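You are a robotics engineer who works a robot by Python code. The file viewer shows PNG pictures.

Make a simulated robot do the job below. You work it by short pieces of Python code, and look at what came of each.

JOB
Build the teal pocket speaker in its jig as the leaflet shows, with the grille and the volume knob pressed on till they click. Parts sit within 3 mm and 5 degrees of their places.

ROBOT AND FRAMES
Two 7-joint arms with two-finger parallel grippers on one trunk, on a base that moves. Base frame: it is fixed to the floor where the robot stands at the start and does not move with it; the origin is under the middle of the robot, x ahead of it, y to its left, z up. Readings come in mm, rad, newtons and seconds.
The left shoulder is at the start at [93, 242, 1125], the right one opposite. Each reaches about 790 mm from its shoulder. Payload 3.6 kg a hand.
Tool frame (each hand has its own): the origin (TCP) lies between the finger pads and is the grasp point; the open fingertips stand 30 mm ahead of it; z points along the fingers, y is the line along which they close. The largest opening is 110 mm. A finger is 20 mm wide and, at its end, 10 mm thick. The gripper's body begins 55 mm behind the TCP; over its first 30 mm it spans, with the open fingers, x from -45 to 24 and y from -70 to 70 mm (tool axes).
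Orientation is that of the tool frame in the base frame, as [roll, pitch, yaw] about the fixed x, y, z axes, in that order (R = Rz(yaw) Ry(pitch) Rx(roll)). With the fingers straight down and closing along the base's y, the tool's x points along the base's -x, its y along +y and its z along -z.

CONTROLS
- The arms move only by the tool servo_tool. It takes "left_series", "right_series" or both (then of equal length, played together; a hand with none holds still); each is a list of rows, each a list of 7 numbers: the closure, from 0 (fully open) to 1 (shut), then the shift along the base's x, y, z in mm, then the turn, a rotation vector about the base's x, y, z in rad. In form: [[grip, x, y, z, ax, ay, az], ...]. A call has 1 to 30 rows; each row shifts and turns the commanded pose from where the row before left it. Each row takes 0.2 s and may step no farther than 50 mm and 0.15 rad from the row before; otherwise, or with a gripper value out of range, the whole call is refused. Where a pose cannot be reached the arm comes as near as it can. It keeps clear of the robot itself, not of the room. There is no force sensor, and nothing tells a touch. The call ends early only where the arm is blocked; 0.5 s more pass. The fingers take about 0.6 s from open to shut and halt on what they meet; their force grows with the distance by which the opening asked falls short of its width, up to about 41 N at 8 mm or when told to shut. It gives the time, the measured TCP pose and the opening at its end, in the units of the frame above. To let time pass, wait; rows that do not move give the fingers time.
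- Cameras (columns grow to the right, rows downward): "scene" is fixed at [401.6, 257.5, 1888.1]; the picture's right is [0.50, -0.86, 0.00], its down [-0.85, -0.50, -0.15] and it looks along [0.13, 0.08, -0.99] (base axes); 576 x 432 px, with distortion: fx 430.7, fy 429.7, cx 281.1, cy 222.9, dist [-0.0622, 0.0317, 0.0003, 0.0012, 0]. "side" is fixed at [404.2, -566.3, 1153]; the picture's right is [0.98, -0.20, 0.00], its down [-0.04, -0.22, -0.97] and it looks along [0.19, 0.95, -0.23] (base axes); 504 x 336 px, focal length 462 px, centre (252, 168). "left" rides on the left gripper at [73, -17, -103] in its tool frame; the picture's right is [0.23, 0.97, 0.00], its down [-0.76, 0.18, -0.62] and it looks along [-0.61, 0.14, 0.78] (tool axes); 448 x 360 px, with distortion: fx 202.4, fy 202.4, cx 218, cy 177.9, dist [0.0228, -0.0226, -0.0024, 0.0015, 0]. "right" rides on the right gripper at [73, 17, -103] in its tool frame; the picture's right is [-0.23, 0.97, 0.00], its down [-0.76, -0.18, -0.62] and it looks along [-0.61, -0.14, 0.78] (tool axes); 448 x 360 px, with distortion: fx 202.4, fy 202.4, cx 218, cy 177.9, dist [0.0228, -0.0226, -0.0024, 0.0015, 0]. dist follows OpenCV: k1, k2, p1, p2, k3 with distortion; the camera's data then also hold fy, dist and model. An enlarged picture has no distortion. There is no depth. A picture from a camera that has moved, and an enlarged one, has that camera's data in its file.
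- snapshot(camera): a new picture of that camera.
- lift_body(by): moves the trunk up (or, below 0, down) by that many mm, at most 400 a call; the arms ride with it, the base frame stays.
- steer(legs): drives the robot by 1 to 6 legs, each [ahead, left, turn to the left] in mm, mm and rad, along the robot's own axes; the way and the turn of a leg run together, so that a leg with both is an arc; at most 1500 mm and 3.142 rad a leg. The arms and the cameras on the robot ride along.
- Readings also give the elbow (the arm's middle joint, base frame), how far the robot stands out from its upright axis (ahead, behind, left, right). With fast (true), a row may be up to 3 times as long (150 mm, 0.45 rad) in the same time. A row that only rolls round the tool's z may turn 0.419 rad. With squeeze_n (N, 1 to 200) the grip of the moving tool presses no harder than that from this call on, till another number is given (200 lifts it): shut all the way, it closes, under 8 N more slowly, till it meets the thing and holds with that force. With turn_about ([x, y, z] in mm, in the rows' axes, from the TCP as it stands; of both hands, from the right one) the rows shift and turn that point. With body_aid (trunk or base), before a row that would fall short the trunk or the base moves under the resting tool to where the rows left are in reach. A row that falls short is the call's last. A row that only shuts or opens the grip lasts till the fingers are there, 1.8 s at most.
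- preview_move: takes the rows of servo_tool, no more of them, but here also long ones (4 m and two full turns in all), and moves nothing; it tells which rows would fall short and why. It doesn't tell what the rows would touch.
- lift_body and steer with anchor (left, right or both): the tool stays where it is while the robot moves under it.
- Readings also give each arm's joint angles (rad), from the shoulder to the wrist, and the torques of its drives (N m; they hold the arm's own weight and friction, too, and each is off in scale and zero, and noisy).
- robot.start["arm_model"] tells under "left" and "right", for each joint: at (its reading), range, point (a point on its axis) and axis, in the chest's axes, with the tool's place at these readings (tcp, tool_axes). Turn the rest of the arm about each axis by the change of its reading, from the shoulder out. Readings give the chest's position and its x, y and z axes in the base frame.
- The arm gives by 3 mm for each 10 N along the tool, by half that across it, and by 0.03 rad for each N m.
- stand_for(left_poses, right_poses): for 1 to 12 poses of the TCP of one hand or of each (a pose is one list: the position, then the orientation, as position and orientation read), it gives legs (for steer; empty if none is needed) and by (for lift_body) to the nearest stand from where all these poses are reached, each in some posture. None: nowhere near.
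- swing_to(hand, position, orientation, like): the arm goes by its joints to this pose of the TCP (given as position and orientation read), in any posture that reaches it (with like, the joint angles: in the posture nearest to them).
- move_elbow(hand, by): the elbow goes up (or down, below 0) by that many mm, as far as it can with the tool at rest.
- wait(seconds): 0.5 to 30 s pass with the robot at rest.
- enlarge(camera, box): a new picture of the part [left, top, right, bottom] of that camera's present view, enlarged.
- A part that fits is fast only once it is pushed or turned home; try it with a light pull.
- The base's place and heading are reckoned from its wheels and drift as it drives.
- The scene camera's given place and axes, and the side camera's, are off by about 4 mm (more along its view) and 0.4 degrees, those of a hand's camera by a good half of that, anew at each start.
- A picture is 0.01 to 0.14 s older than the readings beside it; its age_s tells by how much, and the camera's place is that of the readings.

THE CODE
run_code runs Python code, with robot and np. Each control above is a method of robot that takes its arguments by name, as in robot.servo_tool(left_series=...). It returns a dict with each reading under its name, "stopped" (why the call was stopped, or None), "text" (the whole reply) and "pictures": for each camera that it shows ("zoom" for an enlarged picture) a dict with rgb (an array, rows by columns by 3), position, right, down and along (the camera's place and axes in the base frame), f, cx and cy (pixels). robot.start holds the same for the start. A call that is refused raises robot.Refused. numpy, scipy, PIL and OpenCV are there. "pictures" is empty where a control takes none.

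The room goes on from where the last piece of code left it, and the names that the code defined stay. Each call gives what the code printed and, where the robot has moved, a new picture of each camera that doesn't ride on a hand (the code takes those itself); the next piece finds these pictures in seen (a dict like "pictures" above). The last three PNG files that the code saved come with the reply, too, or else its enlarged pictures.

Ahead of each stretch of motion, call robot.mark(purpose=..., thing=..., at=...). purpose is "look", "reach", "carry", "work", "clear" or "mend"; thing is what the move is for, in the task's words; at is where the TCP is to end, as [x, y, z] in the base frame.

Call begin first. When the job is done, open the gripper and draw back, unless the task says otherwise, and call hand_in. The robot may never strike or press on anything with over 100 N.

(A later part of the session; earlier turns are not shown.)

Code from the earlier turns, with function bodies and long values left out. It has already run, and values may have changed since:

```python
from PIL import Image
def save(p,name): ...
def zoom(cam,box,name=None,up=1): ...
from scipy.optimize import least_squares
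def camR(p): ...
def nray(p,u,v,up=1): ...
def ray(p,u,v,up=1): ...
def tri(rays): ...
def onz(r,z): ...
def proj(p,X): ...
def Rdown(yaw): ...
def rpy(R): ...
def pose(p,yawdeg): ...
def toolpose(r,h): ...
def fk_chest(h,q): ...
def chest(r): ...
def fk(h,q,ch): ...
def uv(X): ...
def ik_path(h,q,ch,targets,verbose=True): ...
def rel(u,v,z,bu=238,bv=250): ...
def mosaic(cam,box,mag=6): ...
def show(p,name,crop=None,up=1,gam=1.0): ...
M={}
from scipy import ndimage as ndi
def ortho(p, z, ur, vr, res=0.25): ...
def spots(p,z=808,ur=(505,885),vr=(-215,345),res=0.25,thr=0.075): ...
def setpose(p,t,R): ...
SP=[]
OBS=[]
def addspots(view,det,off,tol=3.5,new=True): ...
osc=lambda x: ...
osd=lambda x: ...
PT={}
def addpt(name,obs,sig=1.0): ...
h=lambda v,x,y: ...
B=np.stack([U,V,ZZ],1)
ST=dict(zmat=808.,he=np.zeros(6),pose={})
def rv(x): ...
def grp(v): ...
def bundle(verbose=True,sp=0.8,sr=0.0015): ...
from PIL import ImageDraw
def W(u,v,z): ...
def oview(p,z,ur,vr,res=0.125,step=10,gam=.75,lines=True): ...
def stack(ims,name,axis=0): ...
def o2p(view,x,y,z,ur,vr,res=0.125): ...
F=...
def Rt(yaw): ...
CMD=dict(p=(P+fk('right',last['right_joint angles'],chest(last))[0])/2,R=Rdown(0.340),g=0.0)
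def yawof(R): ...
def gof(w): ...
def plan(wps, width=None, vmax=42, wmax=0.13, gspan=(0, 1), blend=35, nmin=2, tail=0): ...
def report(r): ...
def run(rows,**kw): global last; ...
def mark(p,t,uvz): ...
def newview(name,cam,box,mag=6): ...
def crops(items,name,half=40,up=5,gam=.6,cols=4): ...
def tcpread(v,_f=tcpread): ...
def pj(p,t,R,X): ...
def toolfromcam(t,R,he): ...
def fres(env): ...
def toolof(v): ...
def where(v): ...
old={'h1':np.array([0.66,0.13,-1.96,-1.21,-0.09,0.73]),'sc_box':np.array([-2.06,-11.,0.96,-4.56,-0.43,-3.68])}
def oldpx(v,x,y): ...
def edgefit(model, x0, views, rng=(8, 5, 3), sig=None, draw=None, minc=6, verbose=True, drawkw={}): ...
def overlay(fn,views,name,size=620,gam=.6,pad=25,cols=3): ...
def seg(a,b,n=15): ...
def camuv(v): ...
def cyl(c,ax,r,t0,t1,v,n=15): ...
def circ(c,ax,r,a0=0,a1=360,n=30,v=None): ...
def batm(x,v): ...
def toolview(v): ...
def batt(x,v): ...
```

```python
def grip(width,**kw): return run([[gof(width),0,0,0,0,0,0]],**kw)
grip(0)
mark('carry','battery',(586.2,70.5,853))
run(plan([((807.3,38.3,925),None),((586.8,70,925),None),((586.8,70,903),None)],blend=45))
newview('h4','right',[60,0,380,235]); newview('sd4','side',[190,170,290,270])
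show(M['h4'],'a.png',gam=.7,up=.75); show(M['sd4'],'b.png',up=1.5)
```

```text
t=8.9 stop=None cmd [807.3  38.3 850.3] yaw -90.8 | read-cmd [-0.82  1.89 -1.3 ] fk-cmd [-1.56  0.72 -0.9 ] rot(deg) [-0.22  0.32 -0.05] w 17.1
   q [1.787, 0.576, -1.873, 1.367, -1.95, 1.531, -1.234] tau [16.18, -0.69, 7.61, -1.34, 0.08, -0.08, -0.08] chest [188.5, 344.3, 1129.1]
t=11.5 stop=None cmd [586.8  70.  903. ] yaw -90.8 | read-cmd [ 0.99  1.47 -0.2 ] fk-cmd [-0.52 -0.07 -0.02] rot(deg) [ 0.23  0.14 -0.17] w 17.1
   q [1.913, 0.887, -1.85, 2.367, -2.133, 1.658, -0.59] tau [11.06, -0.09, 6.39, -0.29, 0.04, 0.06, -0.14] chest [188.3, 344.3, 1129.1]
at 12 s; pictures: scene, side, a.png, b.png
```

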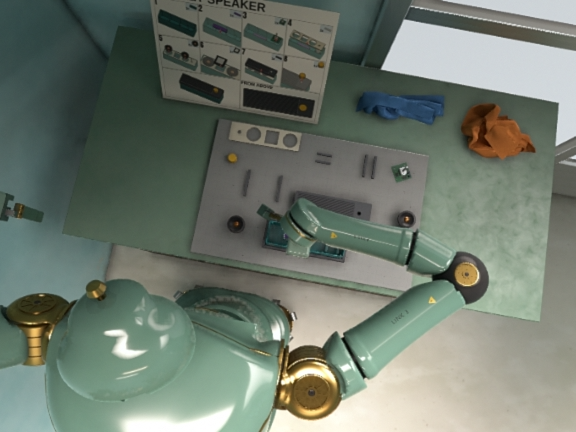

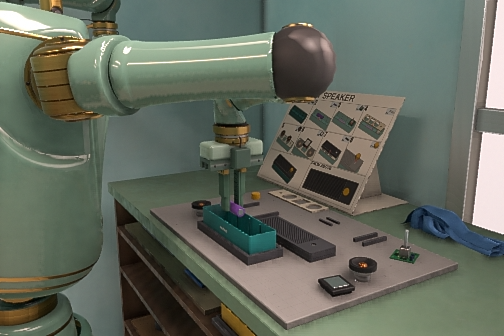

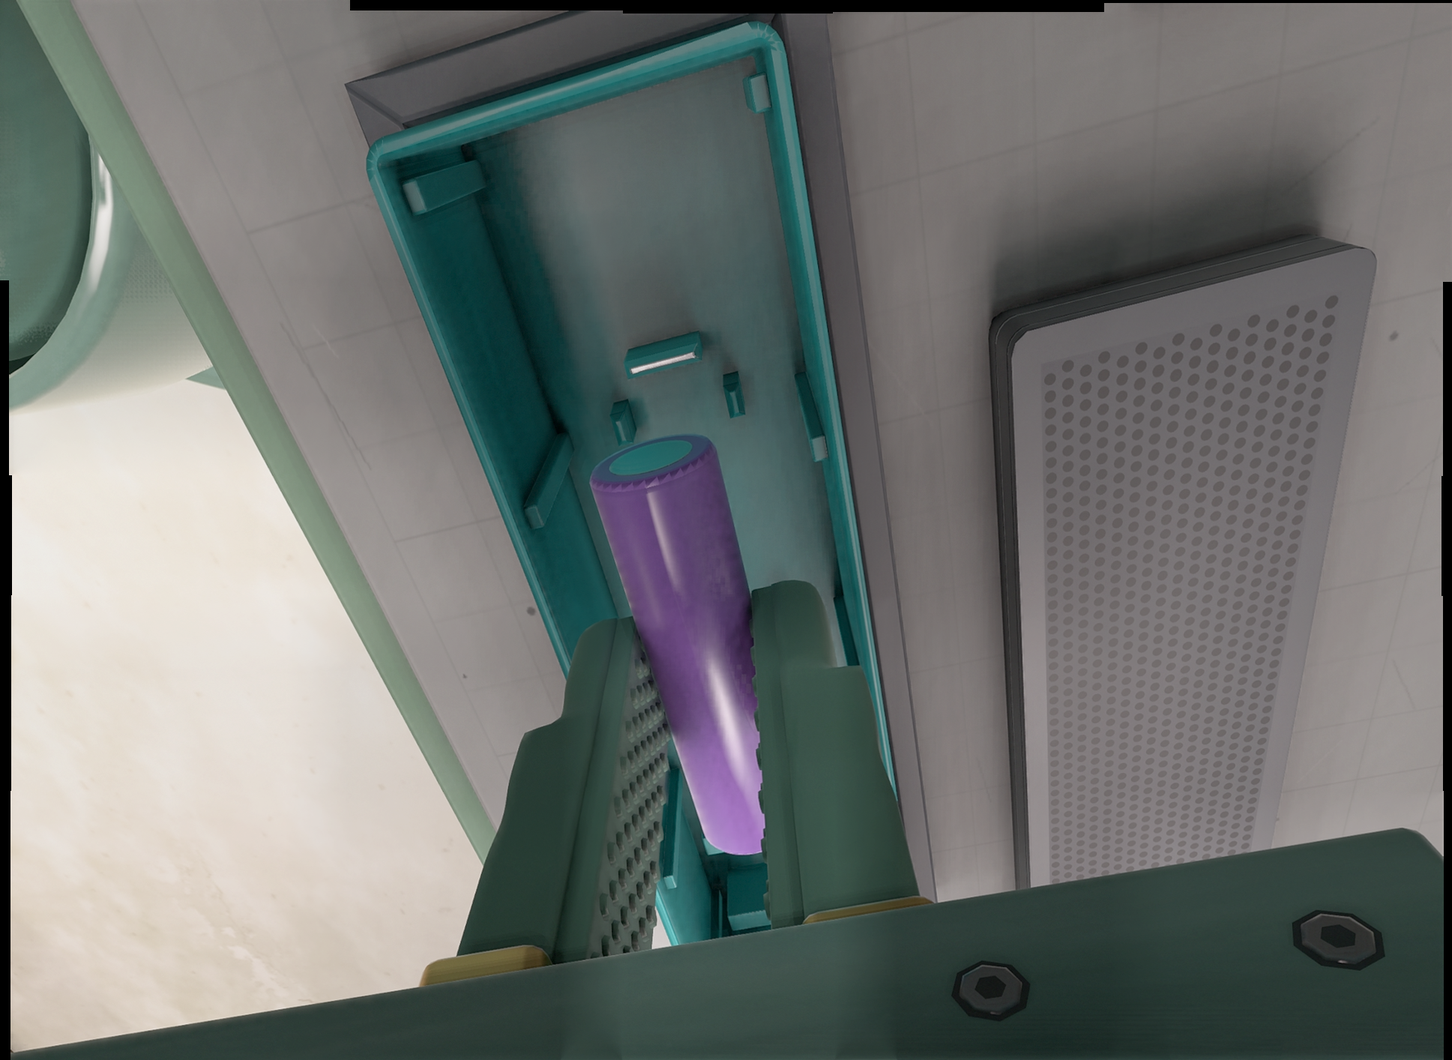

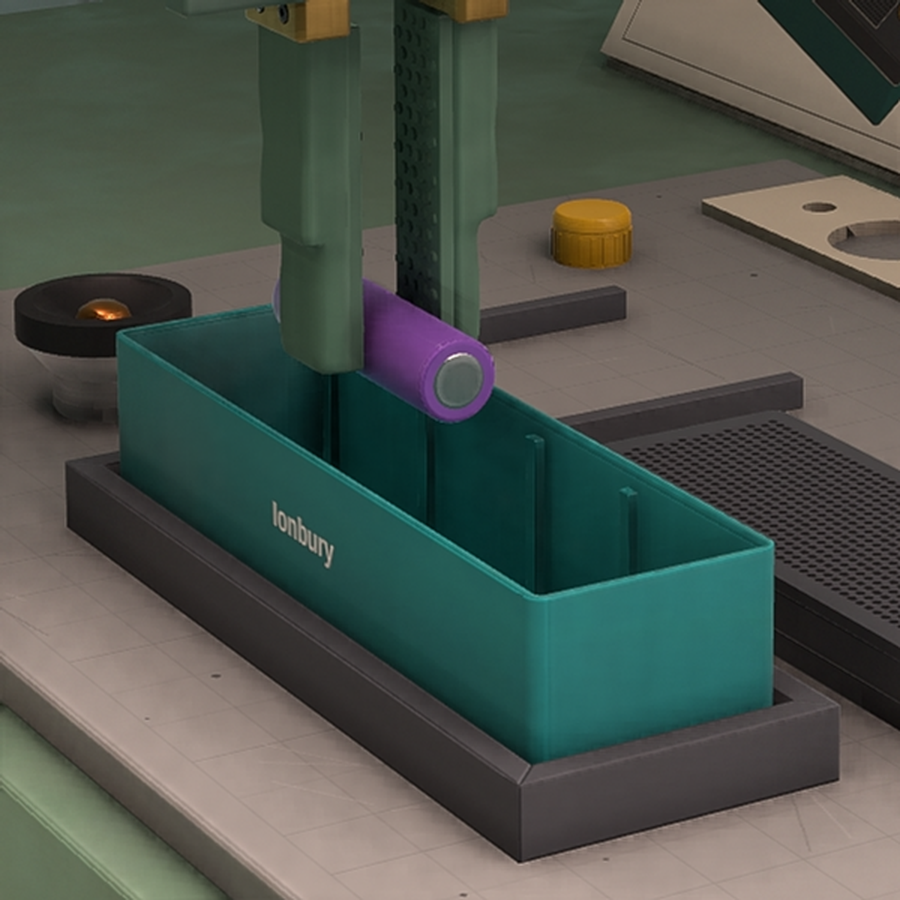

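```python
def predict(v):
    P,R=tcpread(v); setpose(M[v],P+R@ST['HE'][0],R@ST['HE'][1])
def X3(k): return PT[k] if isinstance(k,str) else np.r_[SP[k],ST['zmat']]
def px(v,k): return proj(M[v],B@X3(k))[0]
predict('h4')
keys=['ribn1','rib1','ribn2','rib2','conL','tabLF','tabLN','jig_np','gdot1',17,23,10]
print({k:px('h4',k).round(0) for k in keys})
crops([('h4',*px('h4',k)) for k in keys],'a.png',half=40,up=4,cols=4)
xt=edgefit(batt,[0,0,27.6,0,0],[toolview('h4')],sig=[5,5,5,3,3],draw='b.png',drawkw=dict(size=700))
```

```text
{'ribn1': array([555., 263.]), 'rib1': array([1013.,  126.]), 'ribn2': array([712., 690.]), 'rib2': array([1093.,  600.]), 'conL': array([885., 485.]), 'tabLF': array([979., 538.]), 'tabLN': array([828., 576.]), 'jig_np': array([461., 113.]), 'gdot1': array([1777.,  403.]), 17: array([708., 815.]), 23: array([620., 902.]), 10: array([1860.,  449.])}
fit [-0.37 -0.15 27.3  -0.21  0.7 ] {'h4t': (99, 0.47)}
at 12 s; pictures: a.png, b.png
```

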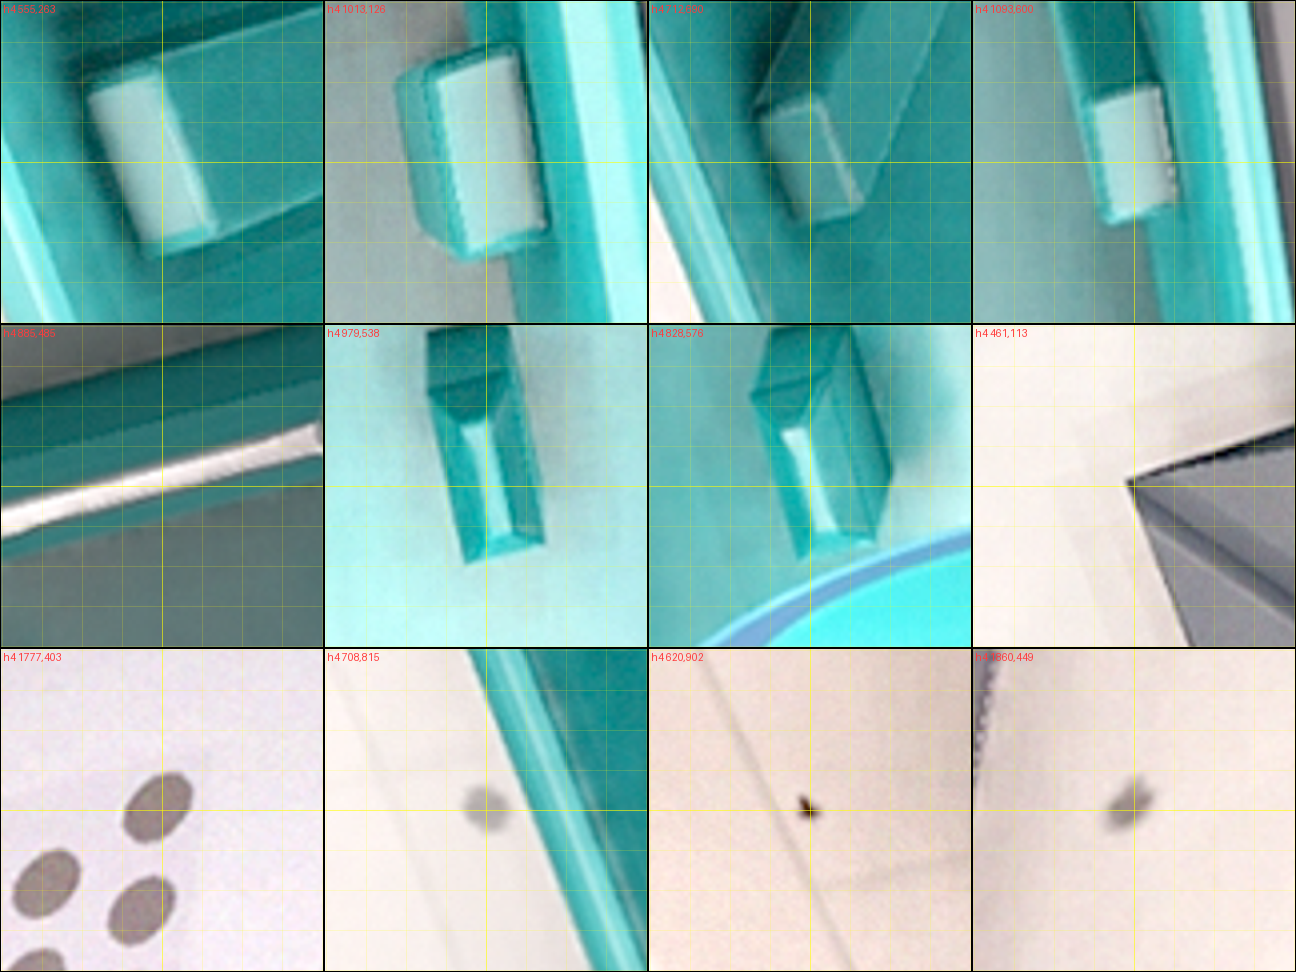

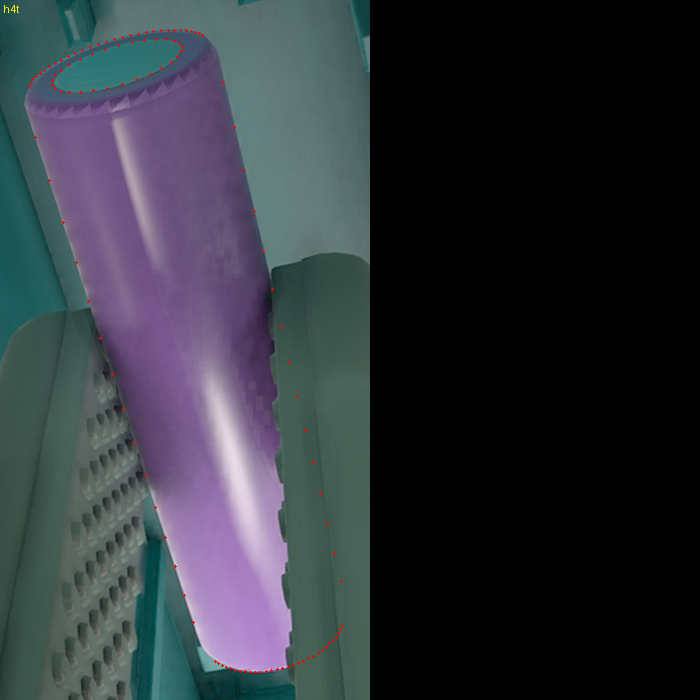

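```python
def addobs(v,d,sig=1.0):
    for k,q in d.items(): OBS.append((v,k,np.array(q,float),sig))
addobs('h4',{'ribn1':(553,262),'rib1':(1014,124.5),'ribn2':(712,689),'rib2':(1093.5,598),'conL':(885,483.5),'tabLF':(978.7,536.5),'tabLN':(827.6,574.3),'jig_np':(460,112)},1.3)
addobs('h4',{'gdot1':(1775.8,402.2),17:(708,814.7),23:(619.3,901.6),10:(1858.5,447.6)},.6)
bundle(sp=.5); where('h4')
for n in('conL','conR','tabLF','tabLN','tabRF','tabRN','floor','rib1','ribn1','rib5','ribn5'): print(n,PT[n])
def batw(x,v):
    c=x[:3]; ax=np.array([x[3]/57.3,1,x[4]/57.3]); ax/=np.linalg.norm(ax)
    if v[0]=='h': return [cyl(c,ax,9.17,12,30,v)[0],cyl(c,ax,9.17,12,30,v)[1],cyl(c,ax,9.17,-30,-15,v)[1],circ(c+ax*34.03,ax,8.48,100,260,v=v),circ(c-ax*33.5,ax,9.05,0,45,n=12,v=v),circ(c+ax*34.03,ax,6.2,0,360,v=v)]
    return cyl(c,ax,9.17,-32,-12,v)+[circ(c-ax*34.03,ax,8.48,100,260,v=v)]
P,R=toolof('h4'); c=uv(P+R@xt[:3]); print(c)
xw=edgefit(batw,[*c,0.8,0],['h4','sd4'],draw='a.png')
```

```text
zmat 812.38 he [-1.41  1.7   0.87 -0.42  0.61  2.78] cost 22.1
 pose h1 [ 0.6   1.09 -1.95 -1.7  -0.43 -3.14] [-0.27 -0.23 -0.36 -0.48 -0.03 -0.37]
 pose h2 [ 3.06 -0.97 -0.02  0.36 -0.85 -2.5 ] [ 0.3   0.33  0.33  0.53  0.27 -0.39]
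 pose h4 [ 2.89 -1.49 -0.75 -0.12 -0.29 -2.3 ] [-0.02 -0.08  0.04  0.08 -0.53 -0.06]
 pose scene [-2.78 -8.67 -0.7  -5.3  -0.51 -7.69] 
 pose side [-7.32 -3.23  0.38 -0.78  2.66 -3.22] 
 rms/max {'h1': (104.27, 871.5), 'sc1': (0.1, 0.2), 'sc_box': (0.4, 2.0), 'sc_pcb': (0.28, 0.7), 'sc_drv': (0.02, 0.0), 'sc_baf': (0.44, 1.2), 'sd1': (0.11, 0.4), 'sd_box': (0.4, 0.8), 'sd_baf': (0.34, 0.8), 'sd_r': (0.33, 0.4), 'sd_mid': (0.41, 0.5), 'h2': (0.1, 0.2), 'sc2': (0.1, 0.2), 'h4': (0.14, 0.3)}
h4 TCP [586.77  71.1  902.85] tip [586.74  71.23 872.85] yaw -90.96 true-cmd [-0.03  1.1  -0.15] rot(deg) [ 0.23  0.04 -0.16]
conL [586.94 106.46 826.71]
conR [585.71  34.5  827.44]
tabLF [597.63  96.45 825.57]
tabLN [575.42  96.66 825.12]
tabRF [596.9   44.51 825.53]
tabRN [574.73  44.87 825.78]
floor [566.59   1.62 815.74]
rib1 [611.37 140.03 856.31]
ribn1 [563.09 140.79 856.18]
rib5 [608.86 -35.56 856.54]
ribn5 [560.64 -34.83 856.65]
[586.58  70.85 875.55]
fit [586.62  70.88 875.64   0.71  -0.41] {'h4': (106, 0.49), 'sd4': (60, 0.41)}
at 12 s; pictures: a.png
```

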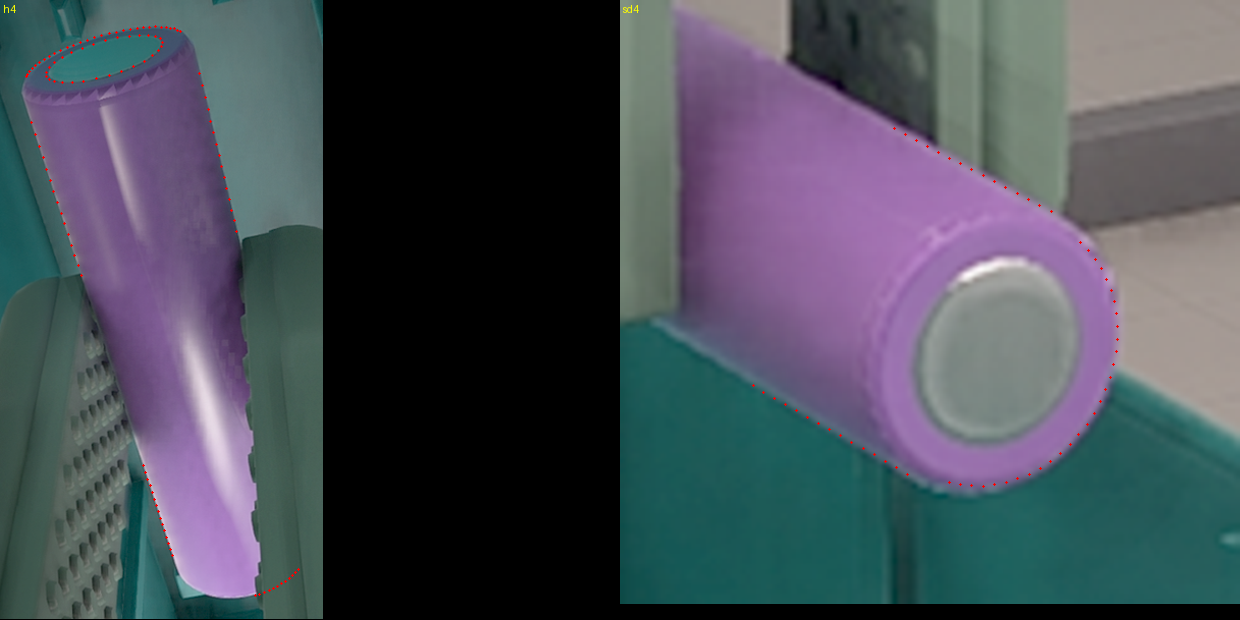

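```python
def rel_to(d,R=None,**kw): return plan([(tuple(uv(CMD['p'])+np.array(d)),R)],**kw)
run(rel_to([-0.45,-0.35,-36.5],vmax=18))
newview('h5','right',[100,0,380,200]); predict('h5')
keys=['ribn2','rib2','conL','tabLF','tabLN','gdot1',17,23,10]
keys=[k for k in keys if 0<px('h5',k)[0]<M['h5']['rgb'].shape[1] and 0<px('h5',k)[1]<M['h5']['rgb'].shape[0]]; print(keys)
crops([('h5',*px('h5',k)) for k in keys],'a.png',half=40,up=4,cols=4)
show(M['h5'],'b.png',gam=.7,up=.7); where('h5')
```

```text
t=13.0 stop=None cmd [586.35  69.65 866.5 ] yaw -90.8 | read-cmd [-0.21  0.51  1.3 ] fk-cmd [-1.34 -0.43 -0.29] rot(deg) [ 0.23  0.14 -0.17] w 17.1
   q [1.827, 0.876, -1.901, 2.347, -2.227, 1.597, -0.553] tau [10.56, 0.51, 6.68, 0.24, 0.16, -0.09, 0.01] chest [188.4, 344.4, 1129.1]
['ribn2', 'rib2', 'conL', 'tabLF', 'tabLN', 17, 23]
h5 TCP [585.77  70.12 866.61] tip [585.72  70.22 836.61] yaw -90.95 true-cmd [-0.58  0.47  0.11] rot(deg) [ 0.19  0.09 -0.16]
at 13 s; pictures: scene, side, a.png, b.png
```

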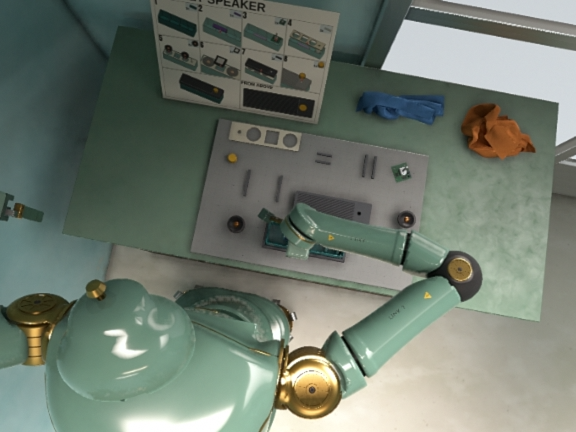

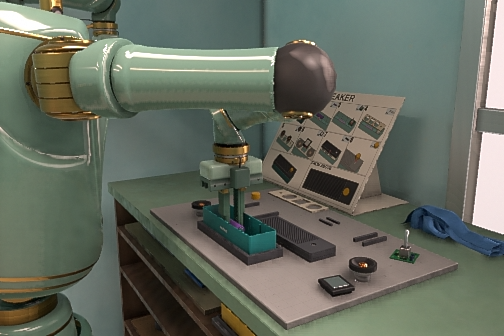

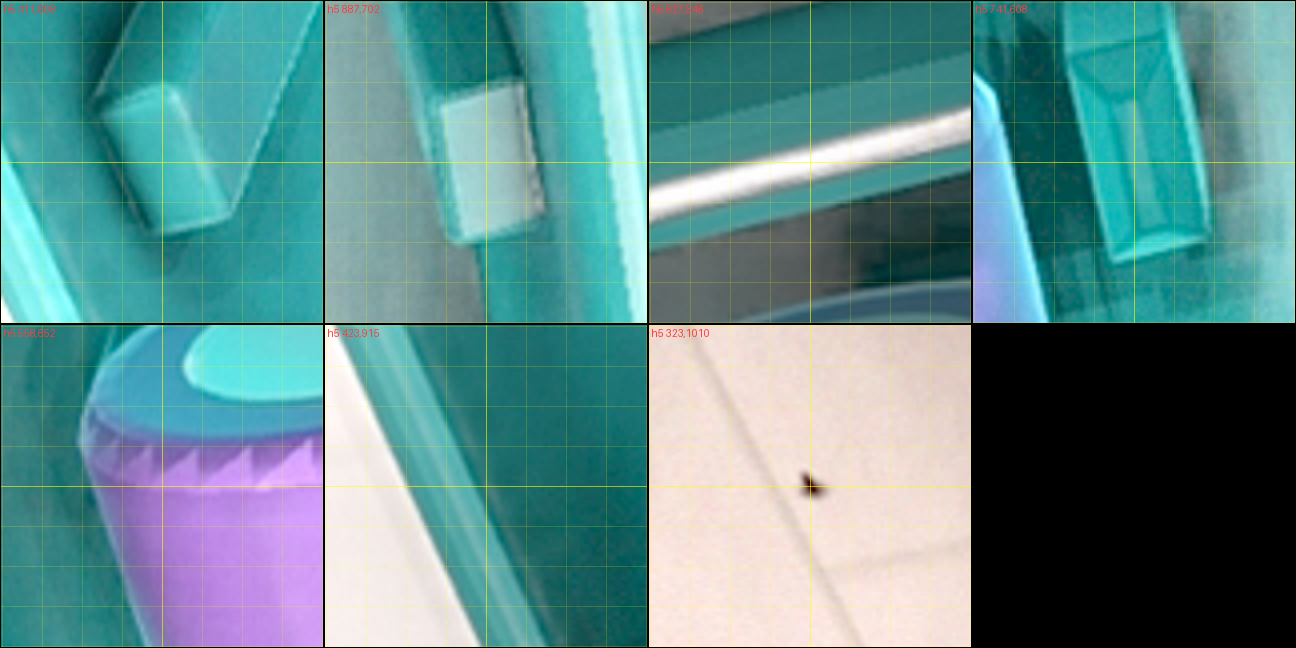

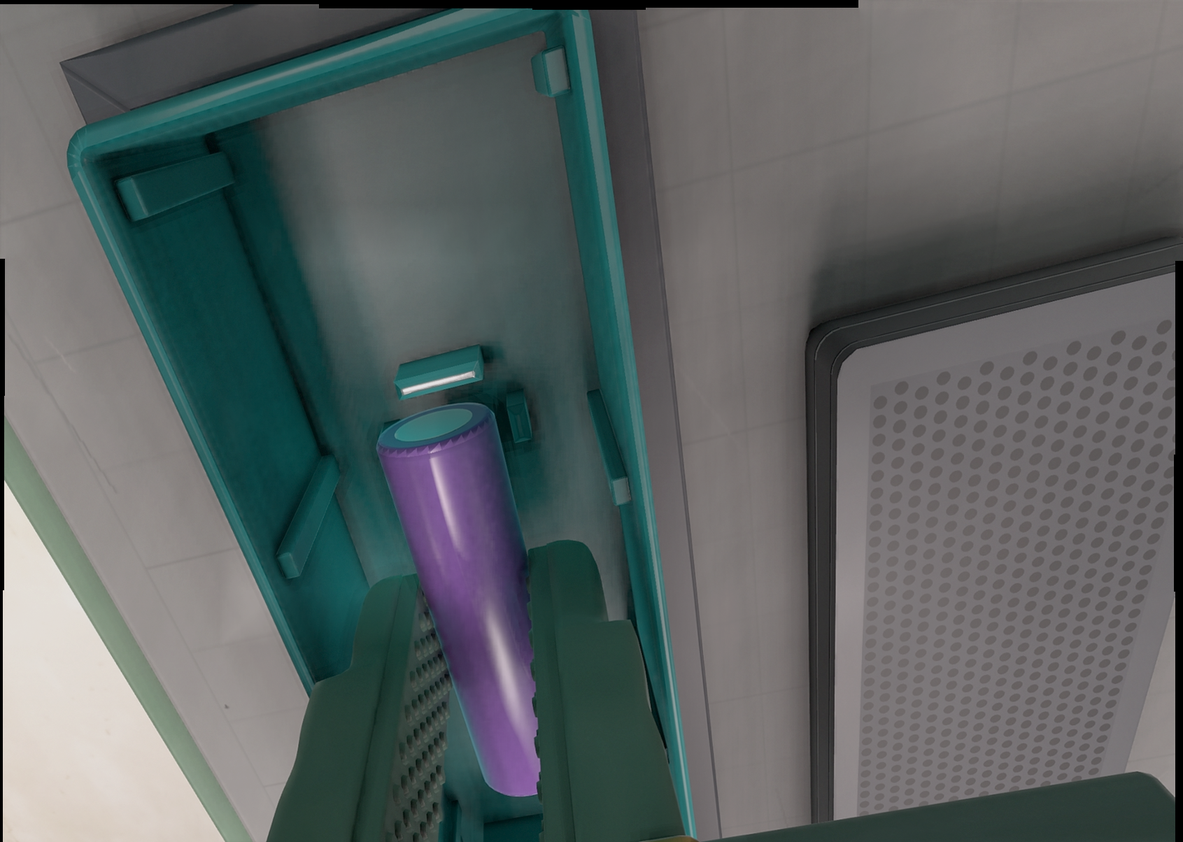

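```python
u0=uv(CMD['p'])
run(plan([(tuple(u0+[0.55,0.55,-3]),None),(tuple(u0+[0.55,0.55,-13.3]),None)],vmax=8,blend=2))
newview('h6','right',[100,0,380,200]); predict('h6'); where('h6')
xt=edgefit(batt,xt,[toolview('h6')],sig=[5,5,5,3,3])
show(M['h6'],'b.png',gam=.7,up=.7)
keys=['ribn2','rib2','conL',23]
crops([('h6',*px('h6',k)) for k in keys],'a.png',half=40,up=4,cols=4)
```

```text
t=14.1 stop=None cmd [586.9  70.2 853.2] yaw -90.8 | read-cmd [-0.72  1.22 -1.5 ] fk-cmd [-0.79 -0.19 -0.55] rot(deg) [ 0.23  0.03 -0.17] w 17.1
   q [1.794, 0.866, -1.916, 2.33, -2.26, 1.574, -0.539] tau [9.87, 0.59, 6.39, 0.58, 0.04, -0.1, -0.04] chest [188.4, 344.3, 1129.1]
h6 TCP [586.34  70.95 852.32] tip [586.34  71.08 822.32] yaw -90.93 true-cmd [-0.56  0.75 -0.88] rot(deg) [ 0.25  0.   -0.13]
fit [-0.09 -0.05 26.88 -0.1   0.13] {'h6t': (83, 0.47)}
at 14 s; pictures: scene, side, b.png, a.png
```

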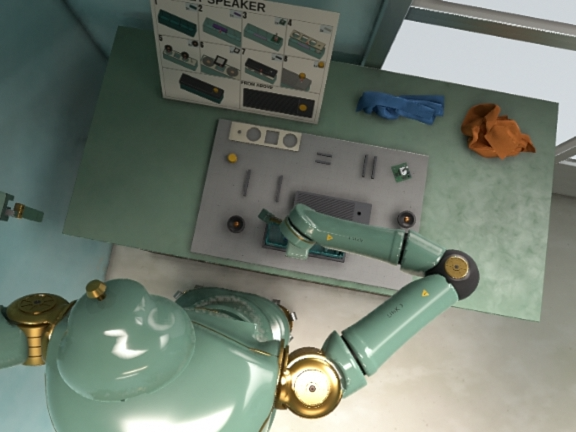

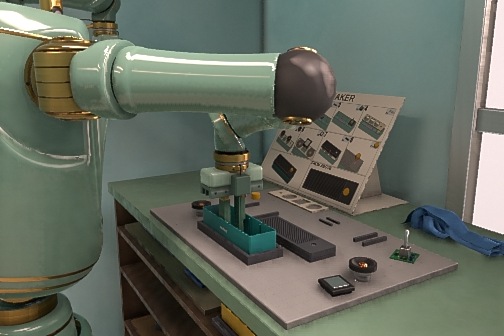

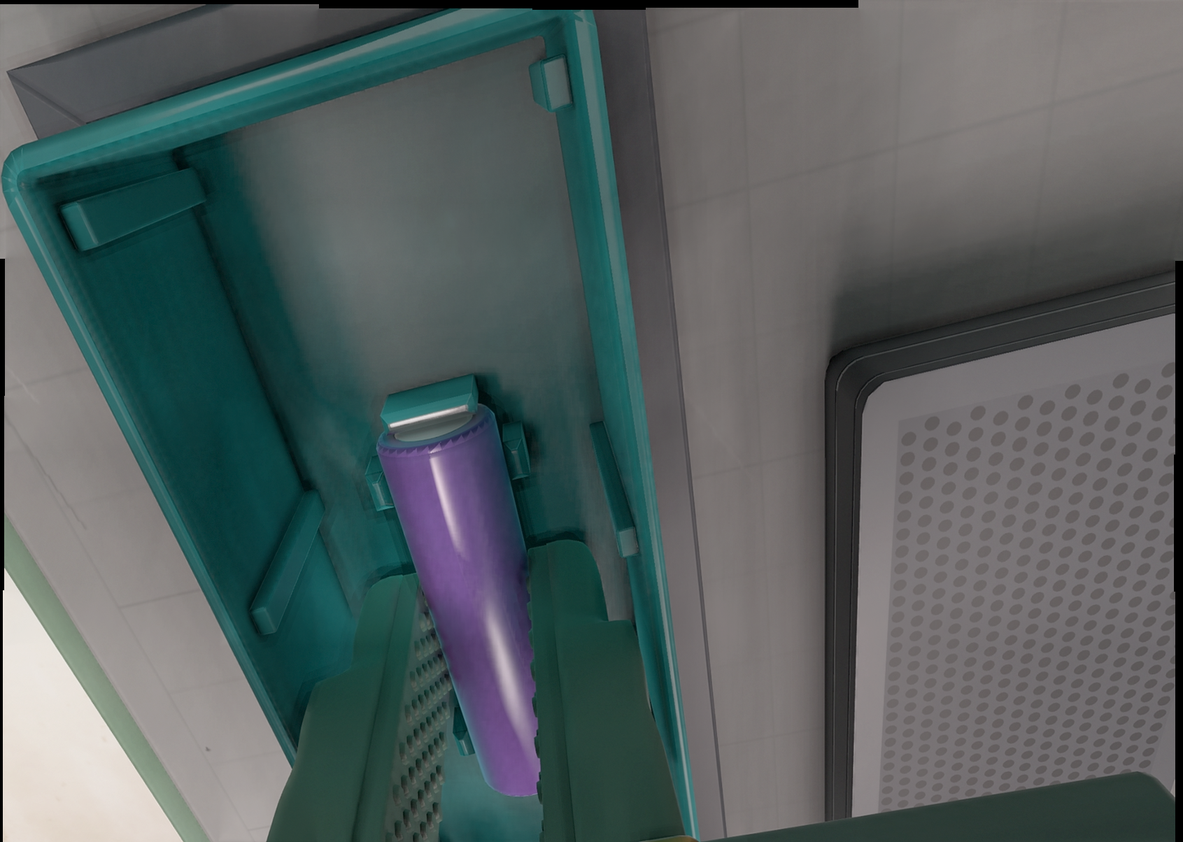

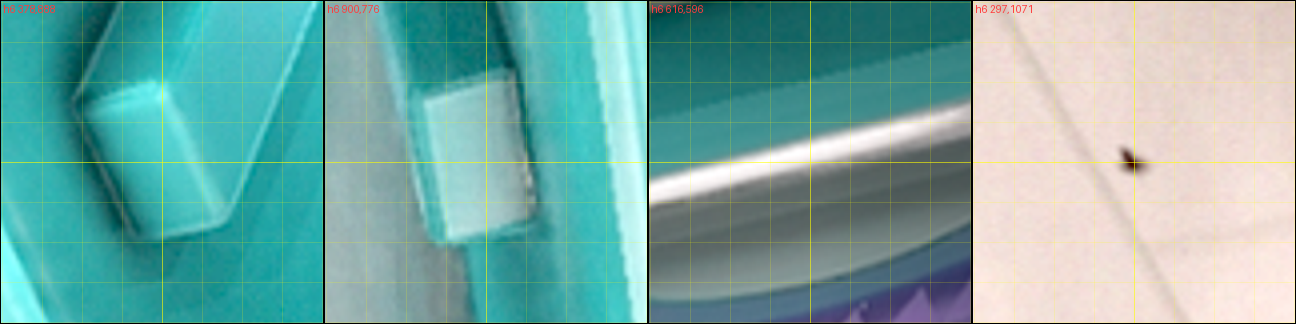

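```python
mark('clear','battery',(586.2,70.5,915))
grip(20.3)
newview('sc3','scene',[360,135,456,207])
stack([oview(M[k],814.2,(775,835),(-195,-135),res=.1) for k in('sc3','h1')],'a.png',1)
show(M['sd1'],'b.png',crop=(1450,280,1680,520),up=4,gam=.8)
z=zoom('scene',[238,22,286,58],'c.png',2)
```

```text
t=15.0 stop=None cmd [586.9  70.2 853.2] yaw -90.8 | read-cmd [-0.72  1.22 -1.1 ] fk-cmd [-0.79 -0.19 -0.55] rot(deg) [ 0.23  0.03 -0.17] w 20.9
   q [1.794, 0.866, -1.916, 2.33, -2.26, 1.574, -0.539] tau [9.52, 0.94, 6.13, 1.01, 0.13, 0.03, -0.03] chest [188.4, 344.3, 1129.1]
at 15 s; pictures: scene, side, a.png, b.png, c.png
```

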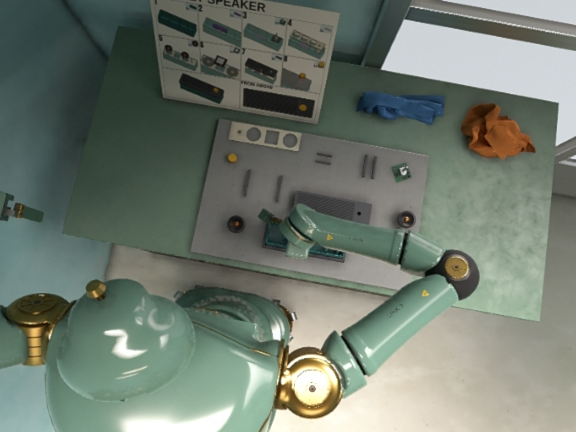

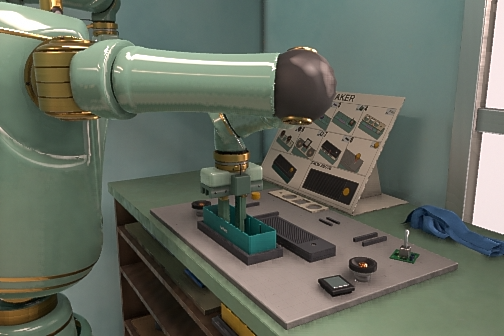

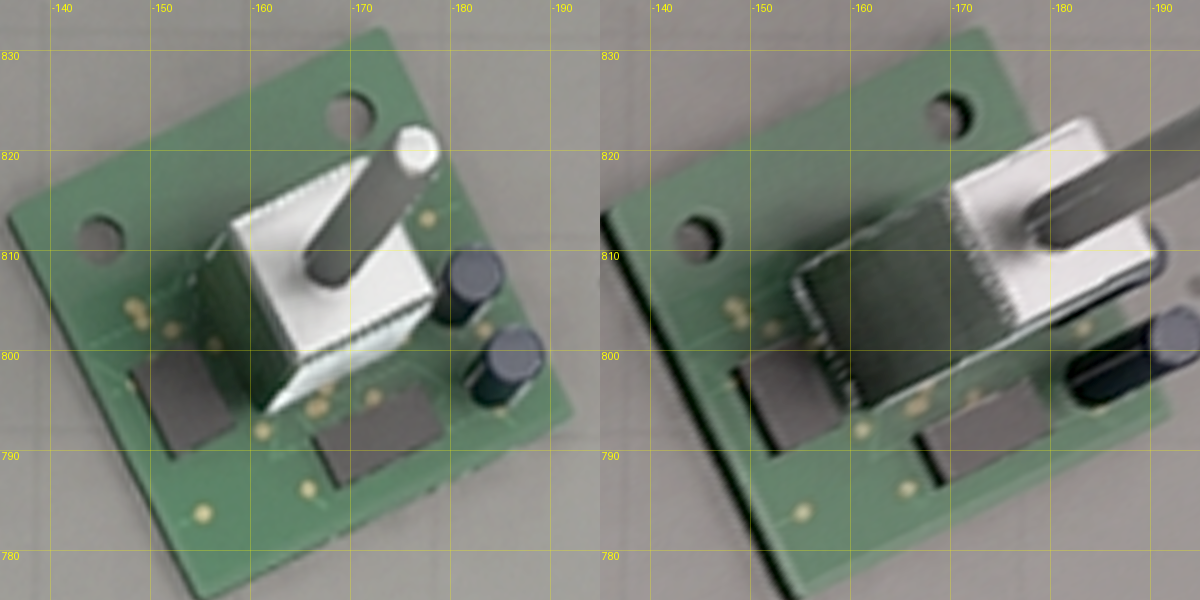

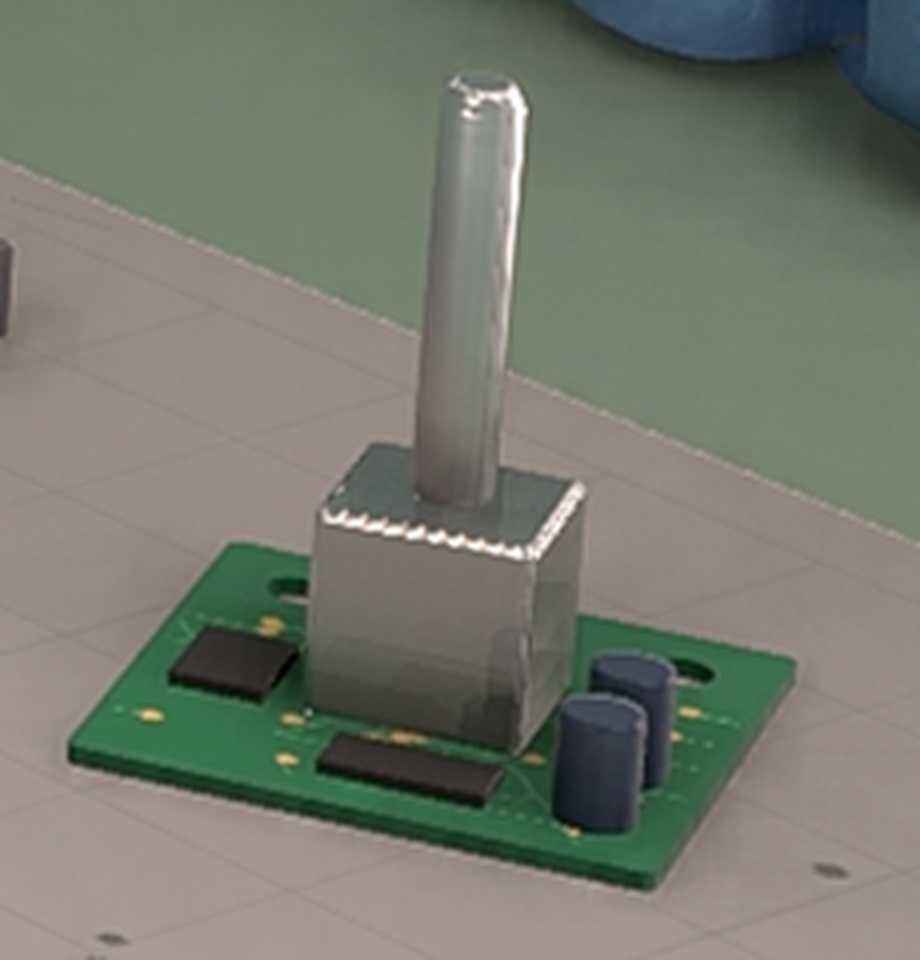

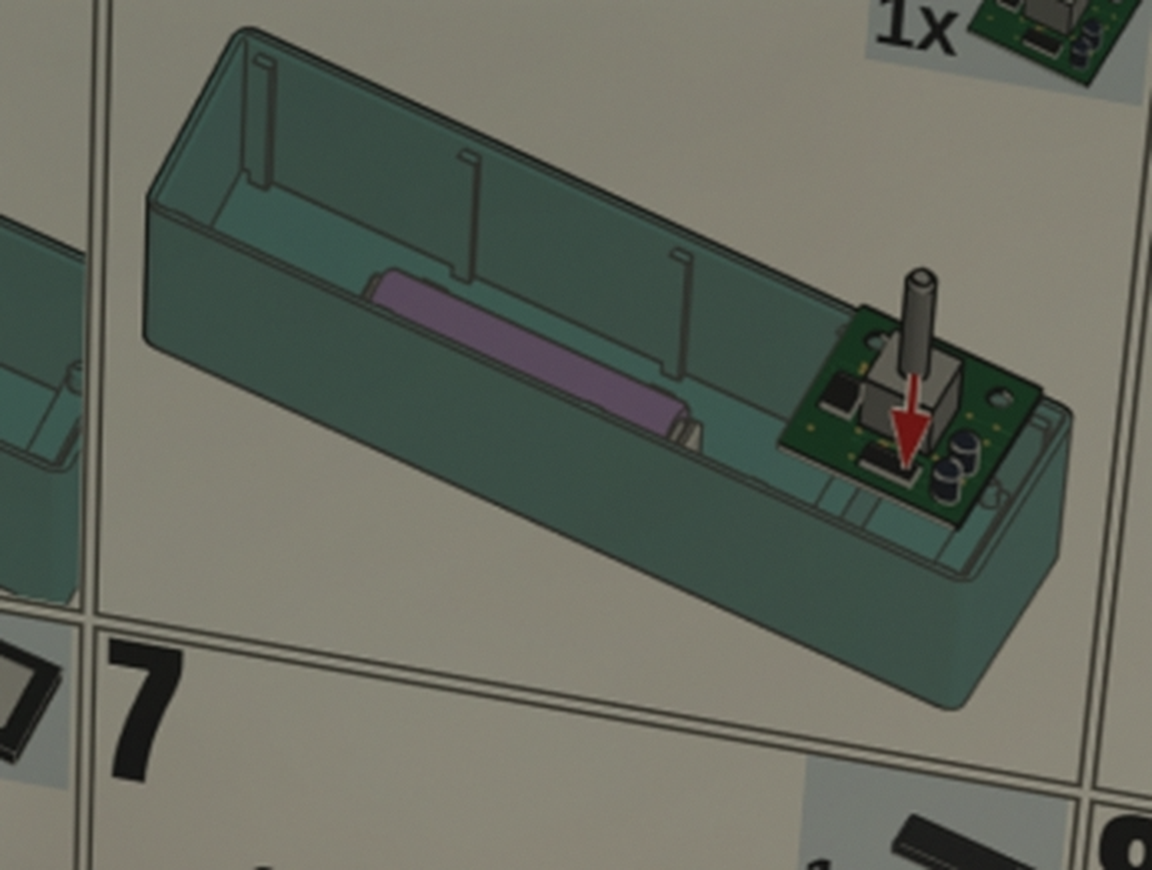

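```python
def Rz(d): return rv([0,0,np.radians(d)])
def rect(hu,hv,z,n=10,m=0.85):
    return [seg([hu,-hv*m,z],[hu,hv*m,z],n),seg([-hu,-hv*m,z],[-hu,hv*m,z],n),seg([-hu*m,hv,z],[hu*m,hv,z],n),seg([-hu*m,-hv,z],[hu*m,-hv,z],n)]
def place(L,x):  # x: u,v,z,yaw[,tilt u,tilt v]
    R=Rz(x[3]) if len(x)<6 else rv(np.radians([x[4],x[5],0]))@Rz(x[3]); return [np.asarray(l)@R.T+x[:3] for l in L]
def pcbm(x,v):
    L=rect(x[4],x[5],0)+[circ(np.array([x[6],s*x[7],0]),[0,0,1],2.5,n=16) for s in(1,-1)]+rect(x[8],x[8],x[9])
    return place(L,x[:4])
xp=edgefit(pcbm,[803.75,-164.05,814.1,26.4,21.6,21,15,14,7.5,16.5],['sc3','h1','sd1'],rng=(4,3,2),draw='a.png')
u0=uv(CMD['p'])
r1=plan([(tuple(u0+[0,0,14]),None)],vmax=10)
run(r1)
mark('reach','circuit board',(803.8,-164,854))
run(plan([((587,70.2,925),None),((804.8,-164.8,925),Rt(-90+xp[3])),((804.8,-164.8,880),None)],width=30,gspan=(.2,.6),blend=45))
newview('h7','right',[100,20,350,220]); newview('sd7','side',[365,215,449,271]); newview('sc7','scene',[258,205,354,277]); predict('h7')
show(M['h7'],'b.png',gam=.7,up=.8); show(M['sc7'],'c.png',up=2)
```

```text
fit [ 804.02 -164.16  813.77   26.1    22.05   21.26   14.83   13.91    7.47   16.44] {'sc3': (103, 0.45), 'h1': (100, 0.25), 'sd1': (95, 0.49)}
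t=16.0 stop=None cmd [586.9  70.2 867.2] yaw -90.8 | read-cmd [ 0.72 -0.37 -0.5 ] fk-cmd [-0.32 -0.11  0.06] rot(deg) [ 0.23  0.03 -0.17] w 20.6
   q [1.826, 0.874, -1.895, 2.344, -2.227, 1.599, -0.553] tau [10.59, 0.23, 6.25, 0.17, 0.11, -0.04, -0.09] chest [188.4, 344.3, 1129.1]
t=18.9 stop=None cmd [ 804.8 -164.8  880. ] yaw -63.9 | read-cmd [0.02 0.42 0.1 ] fk-cmd [ 0.68 -1.5  -1.23] rot(deg) [ 0.07 -0.01 -0.02] w 30.1
   q [1.888, 0.892, -1.969, 1.201, -1.847, 1.56, -2.224] tau [15.05, -0.36, 7.17, -1.89, -0.01, -0.06, -0.03] chest [190.1, 344.7, 1128.9]
at 19 s; pictures: scene, side, a.png, b.png, c.png
```

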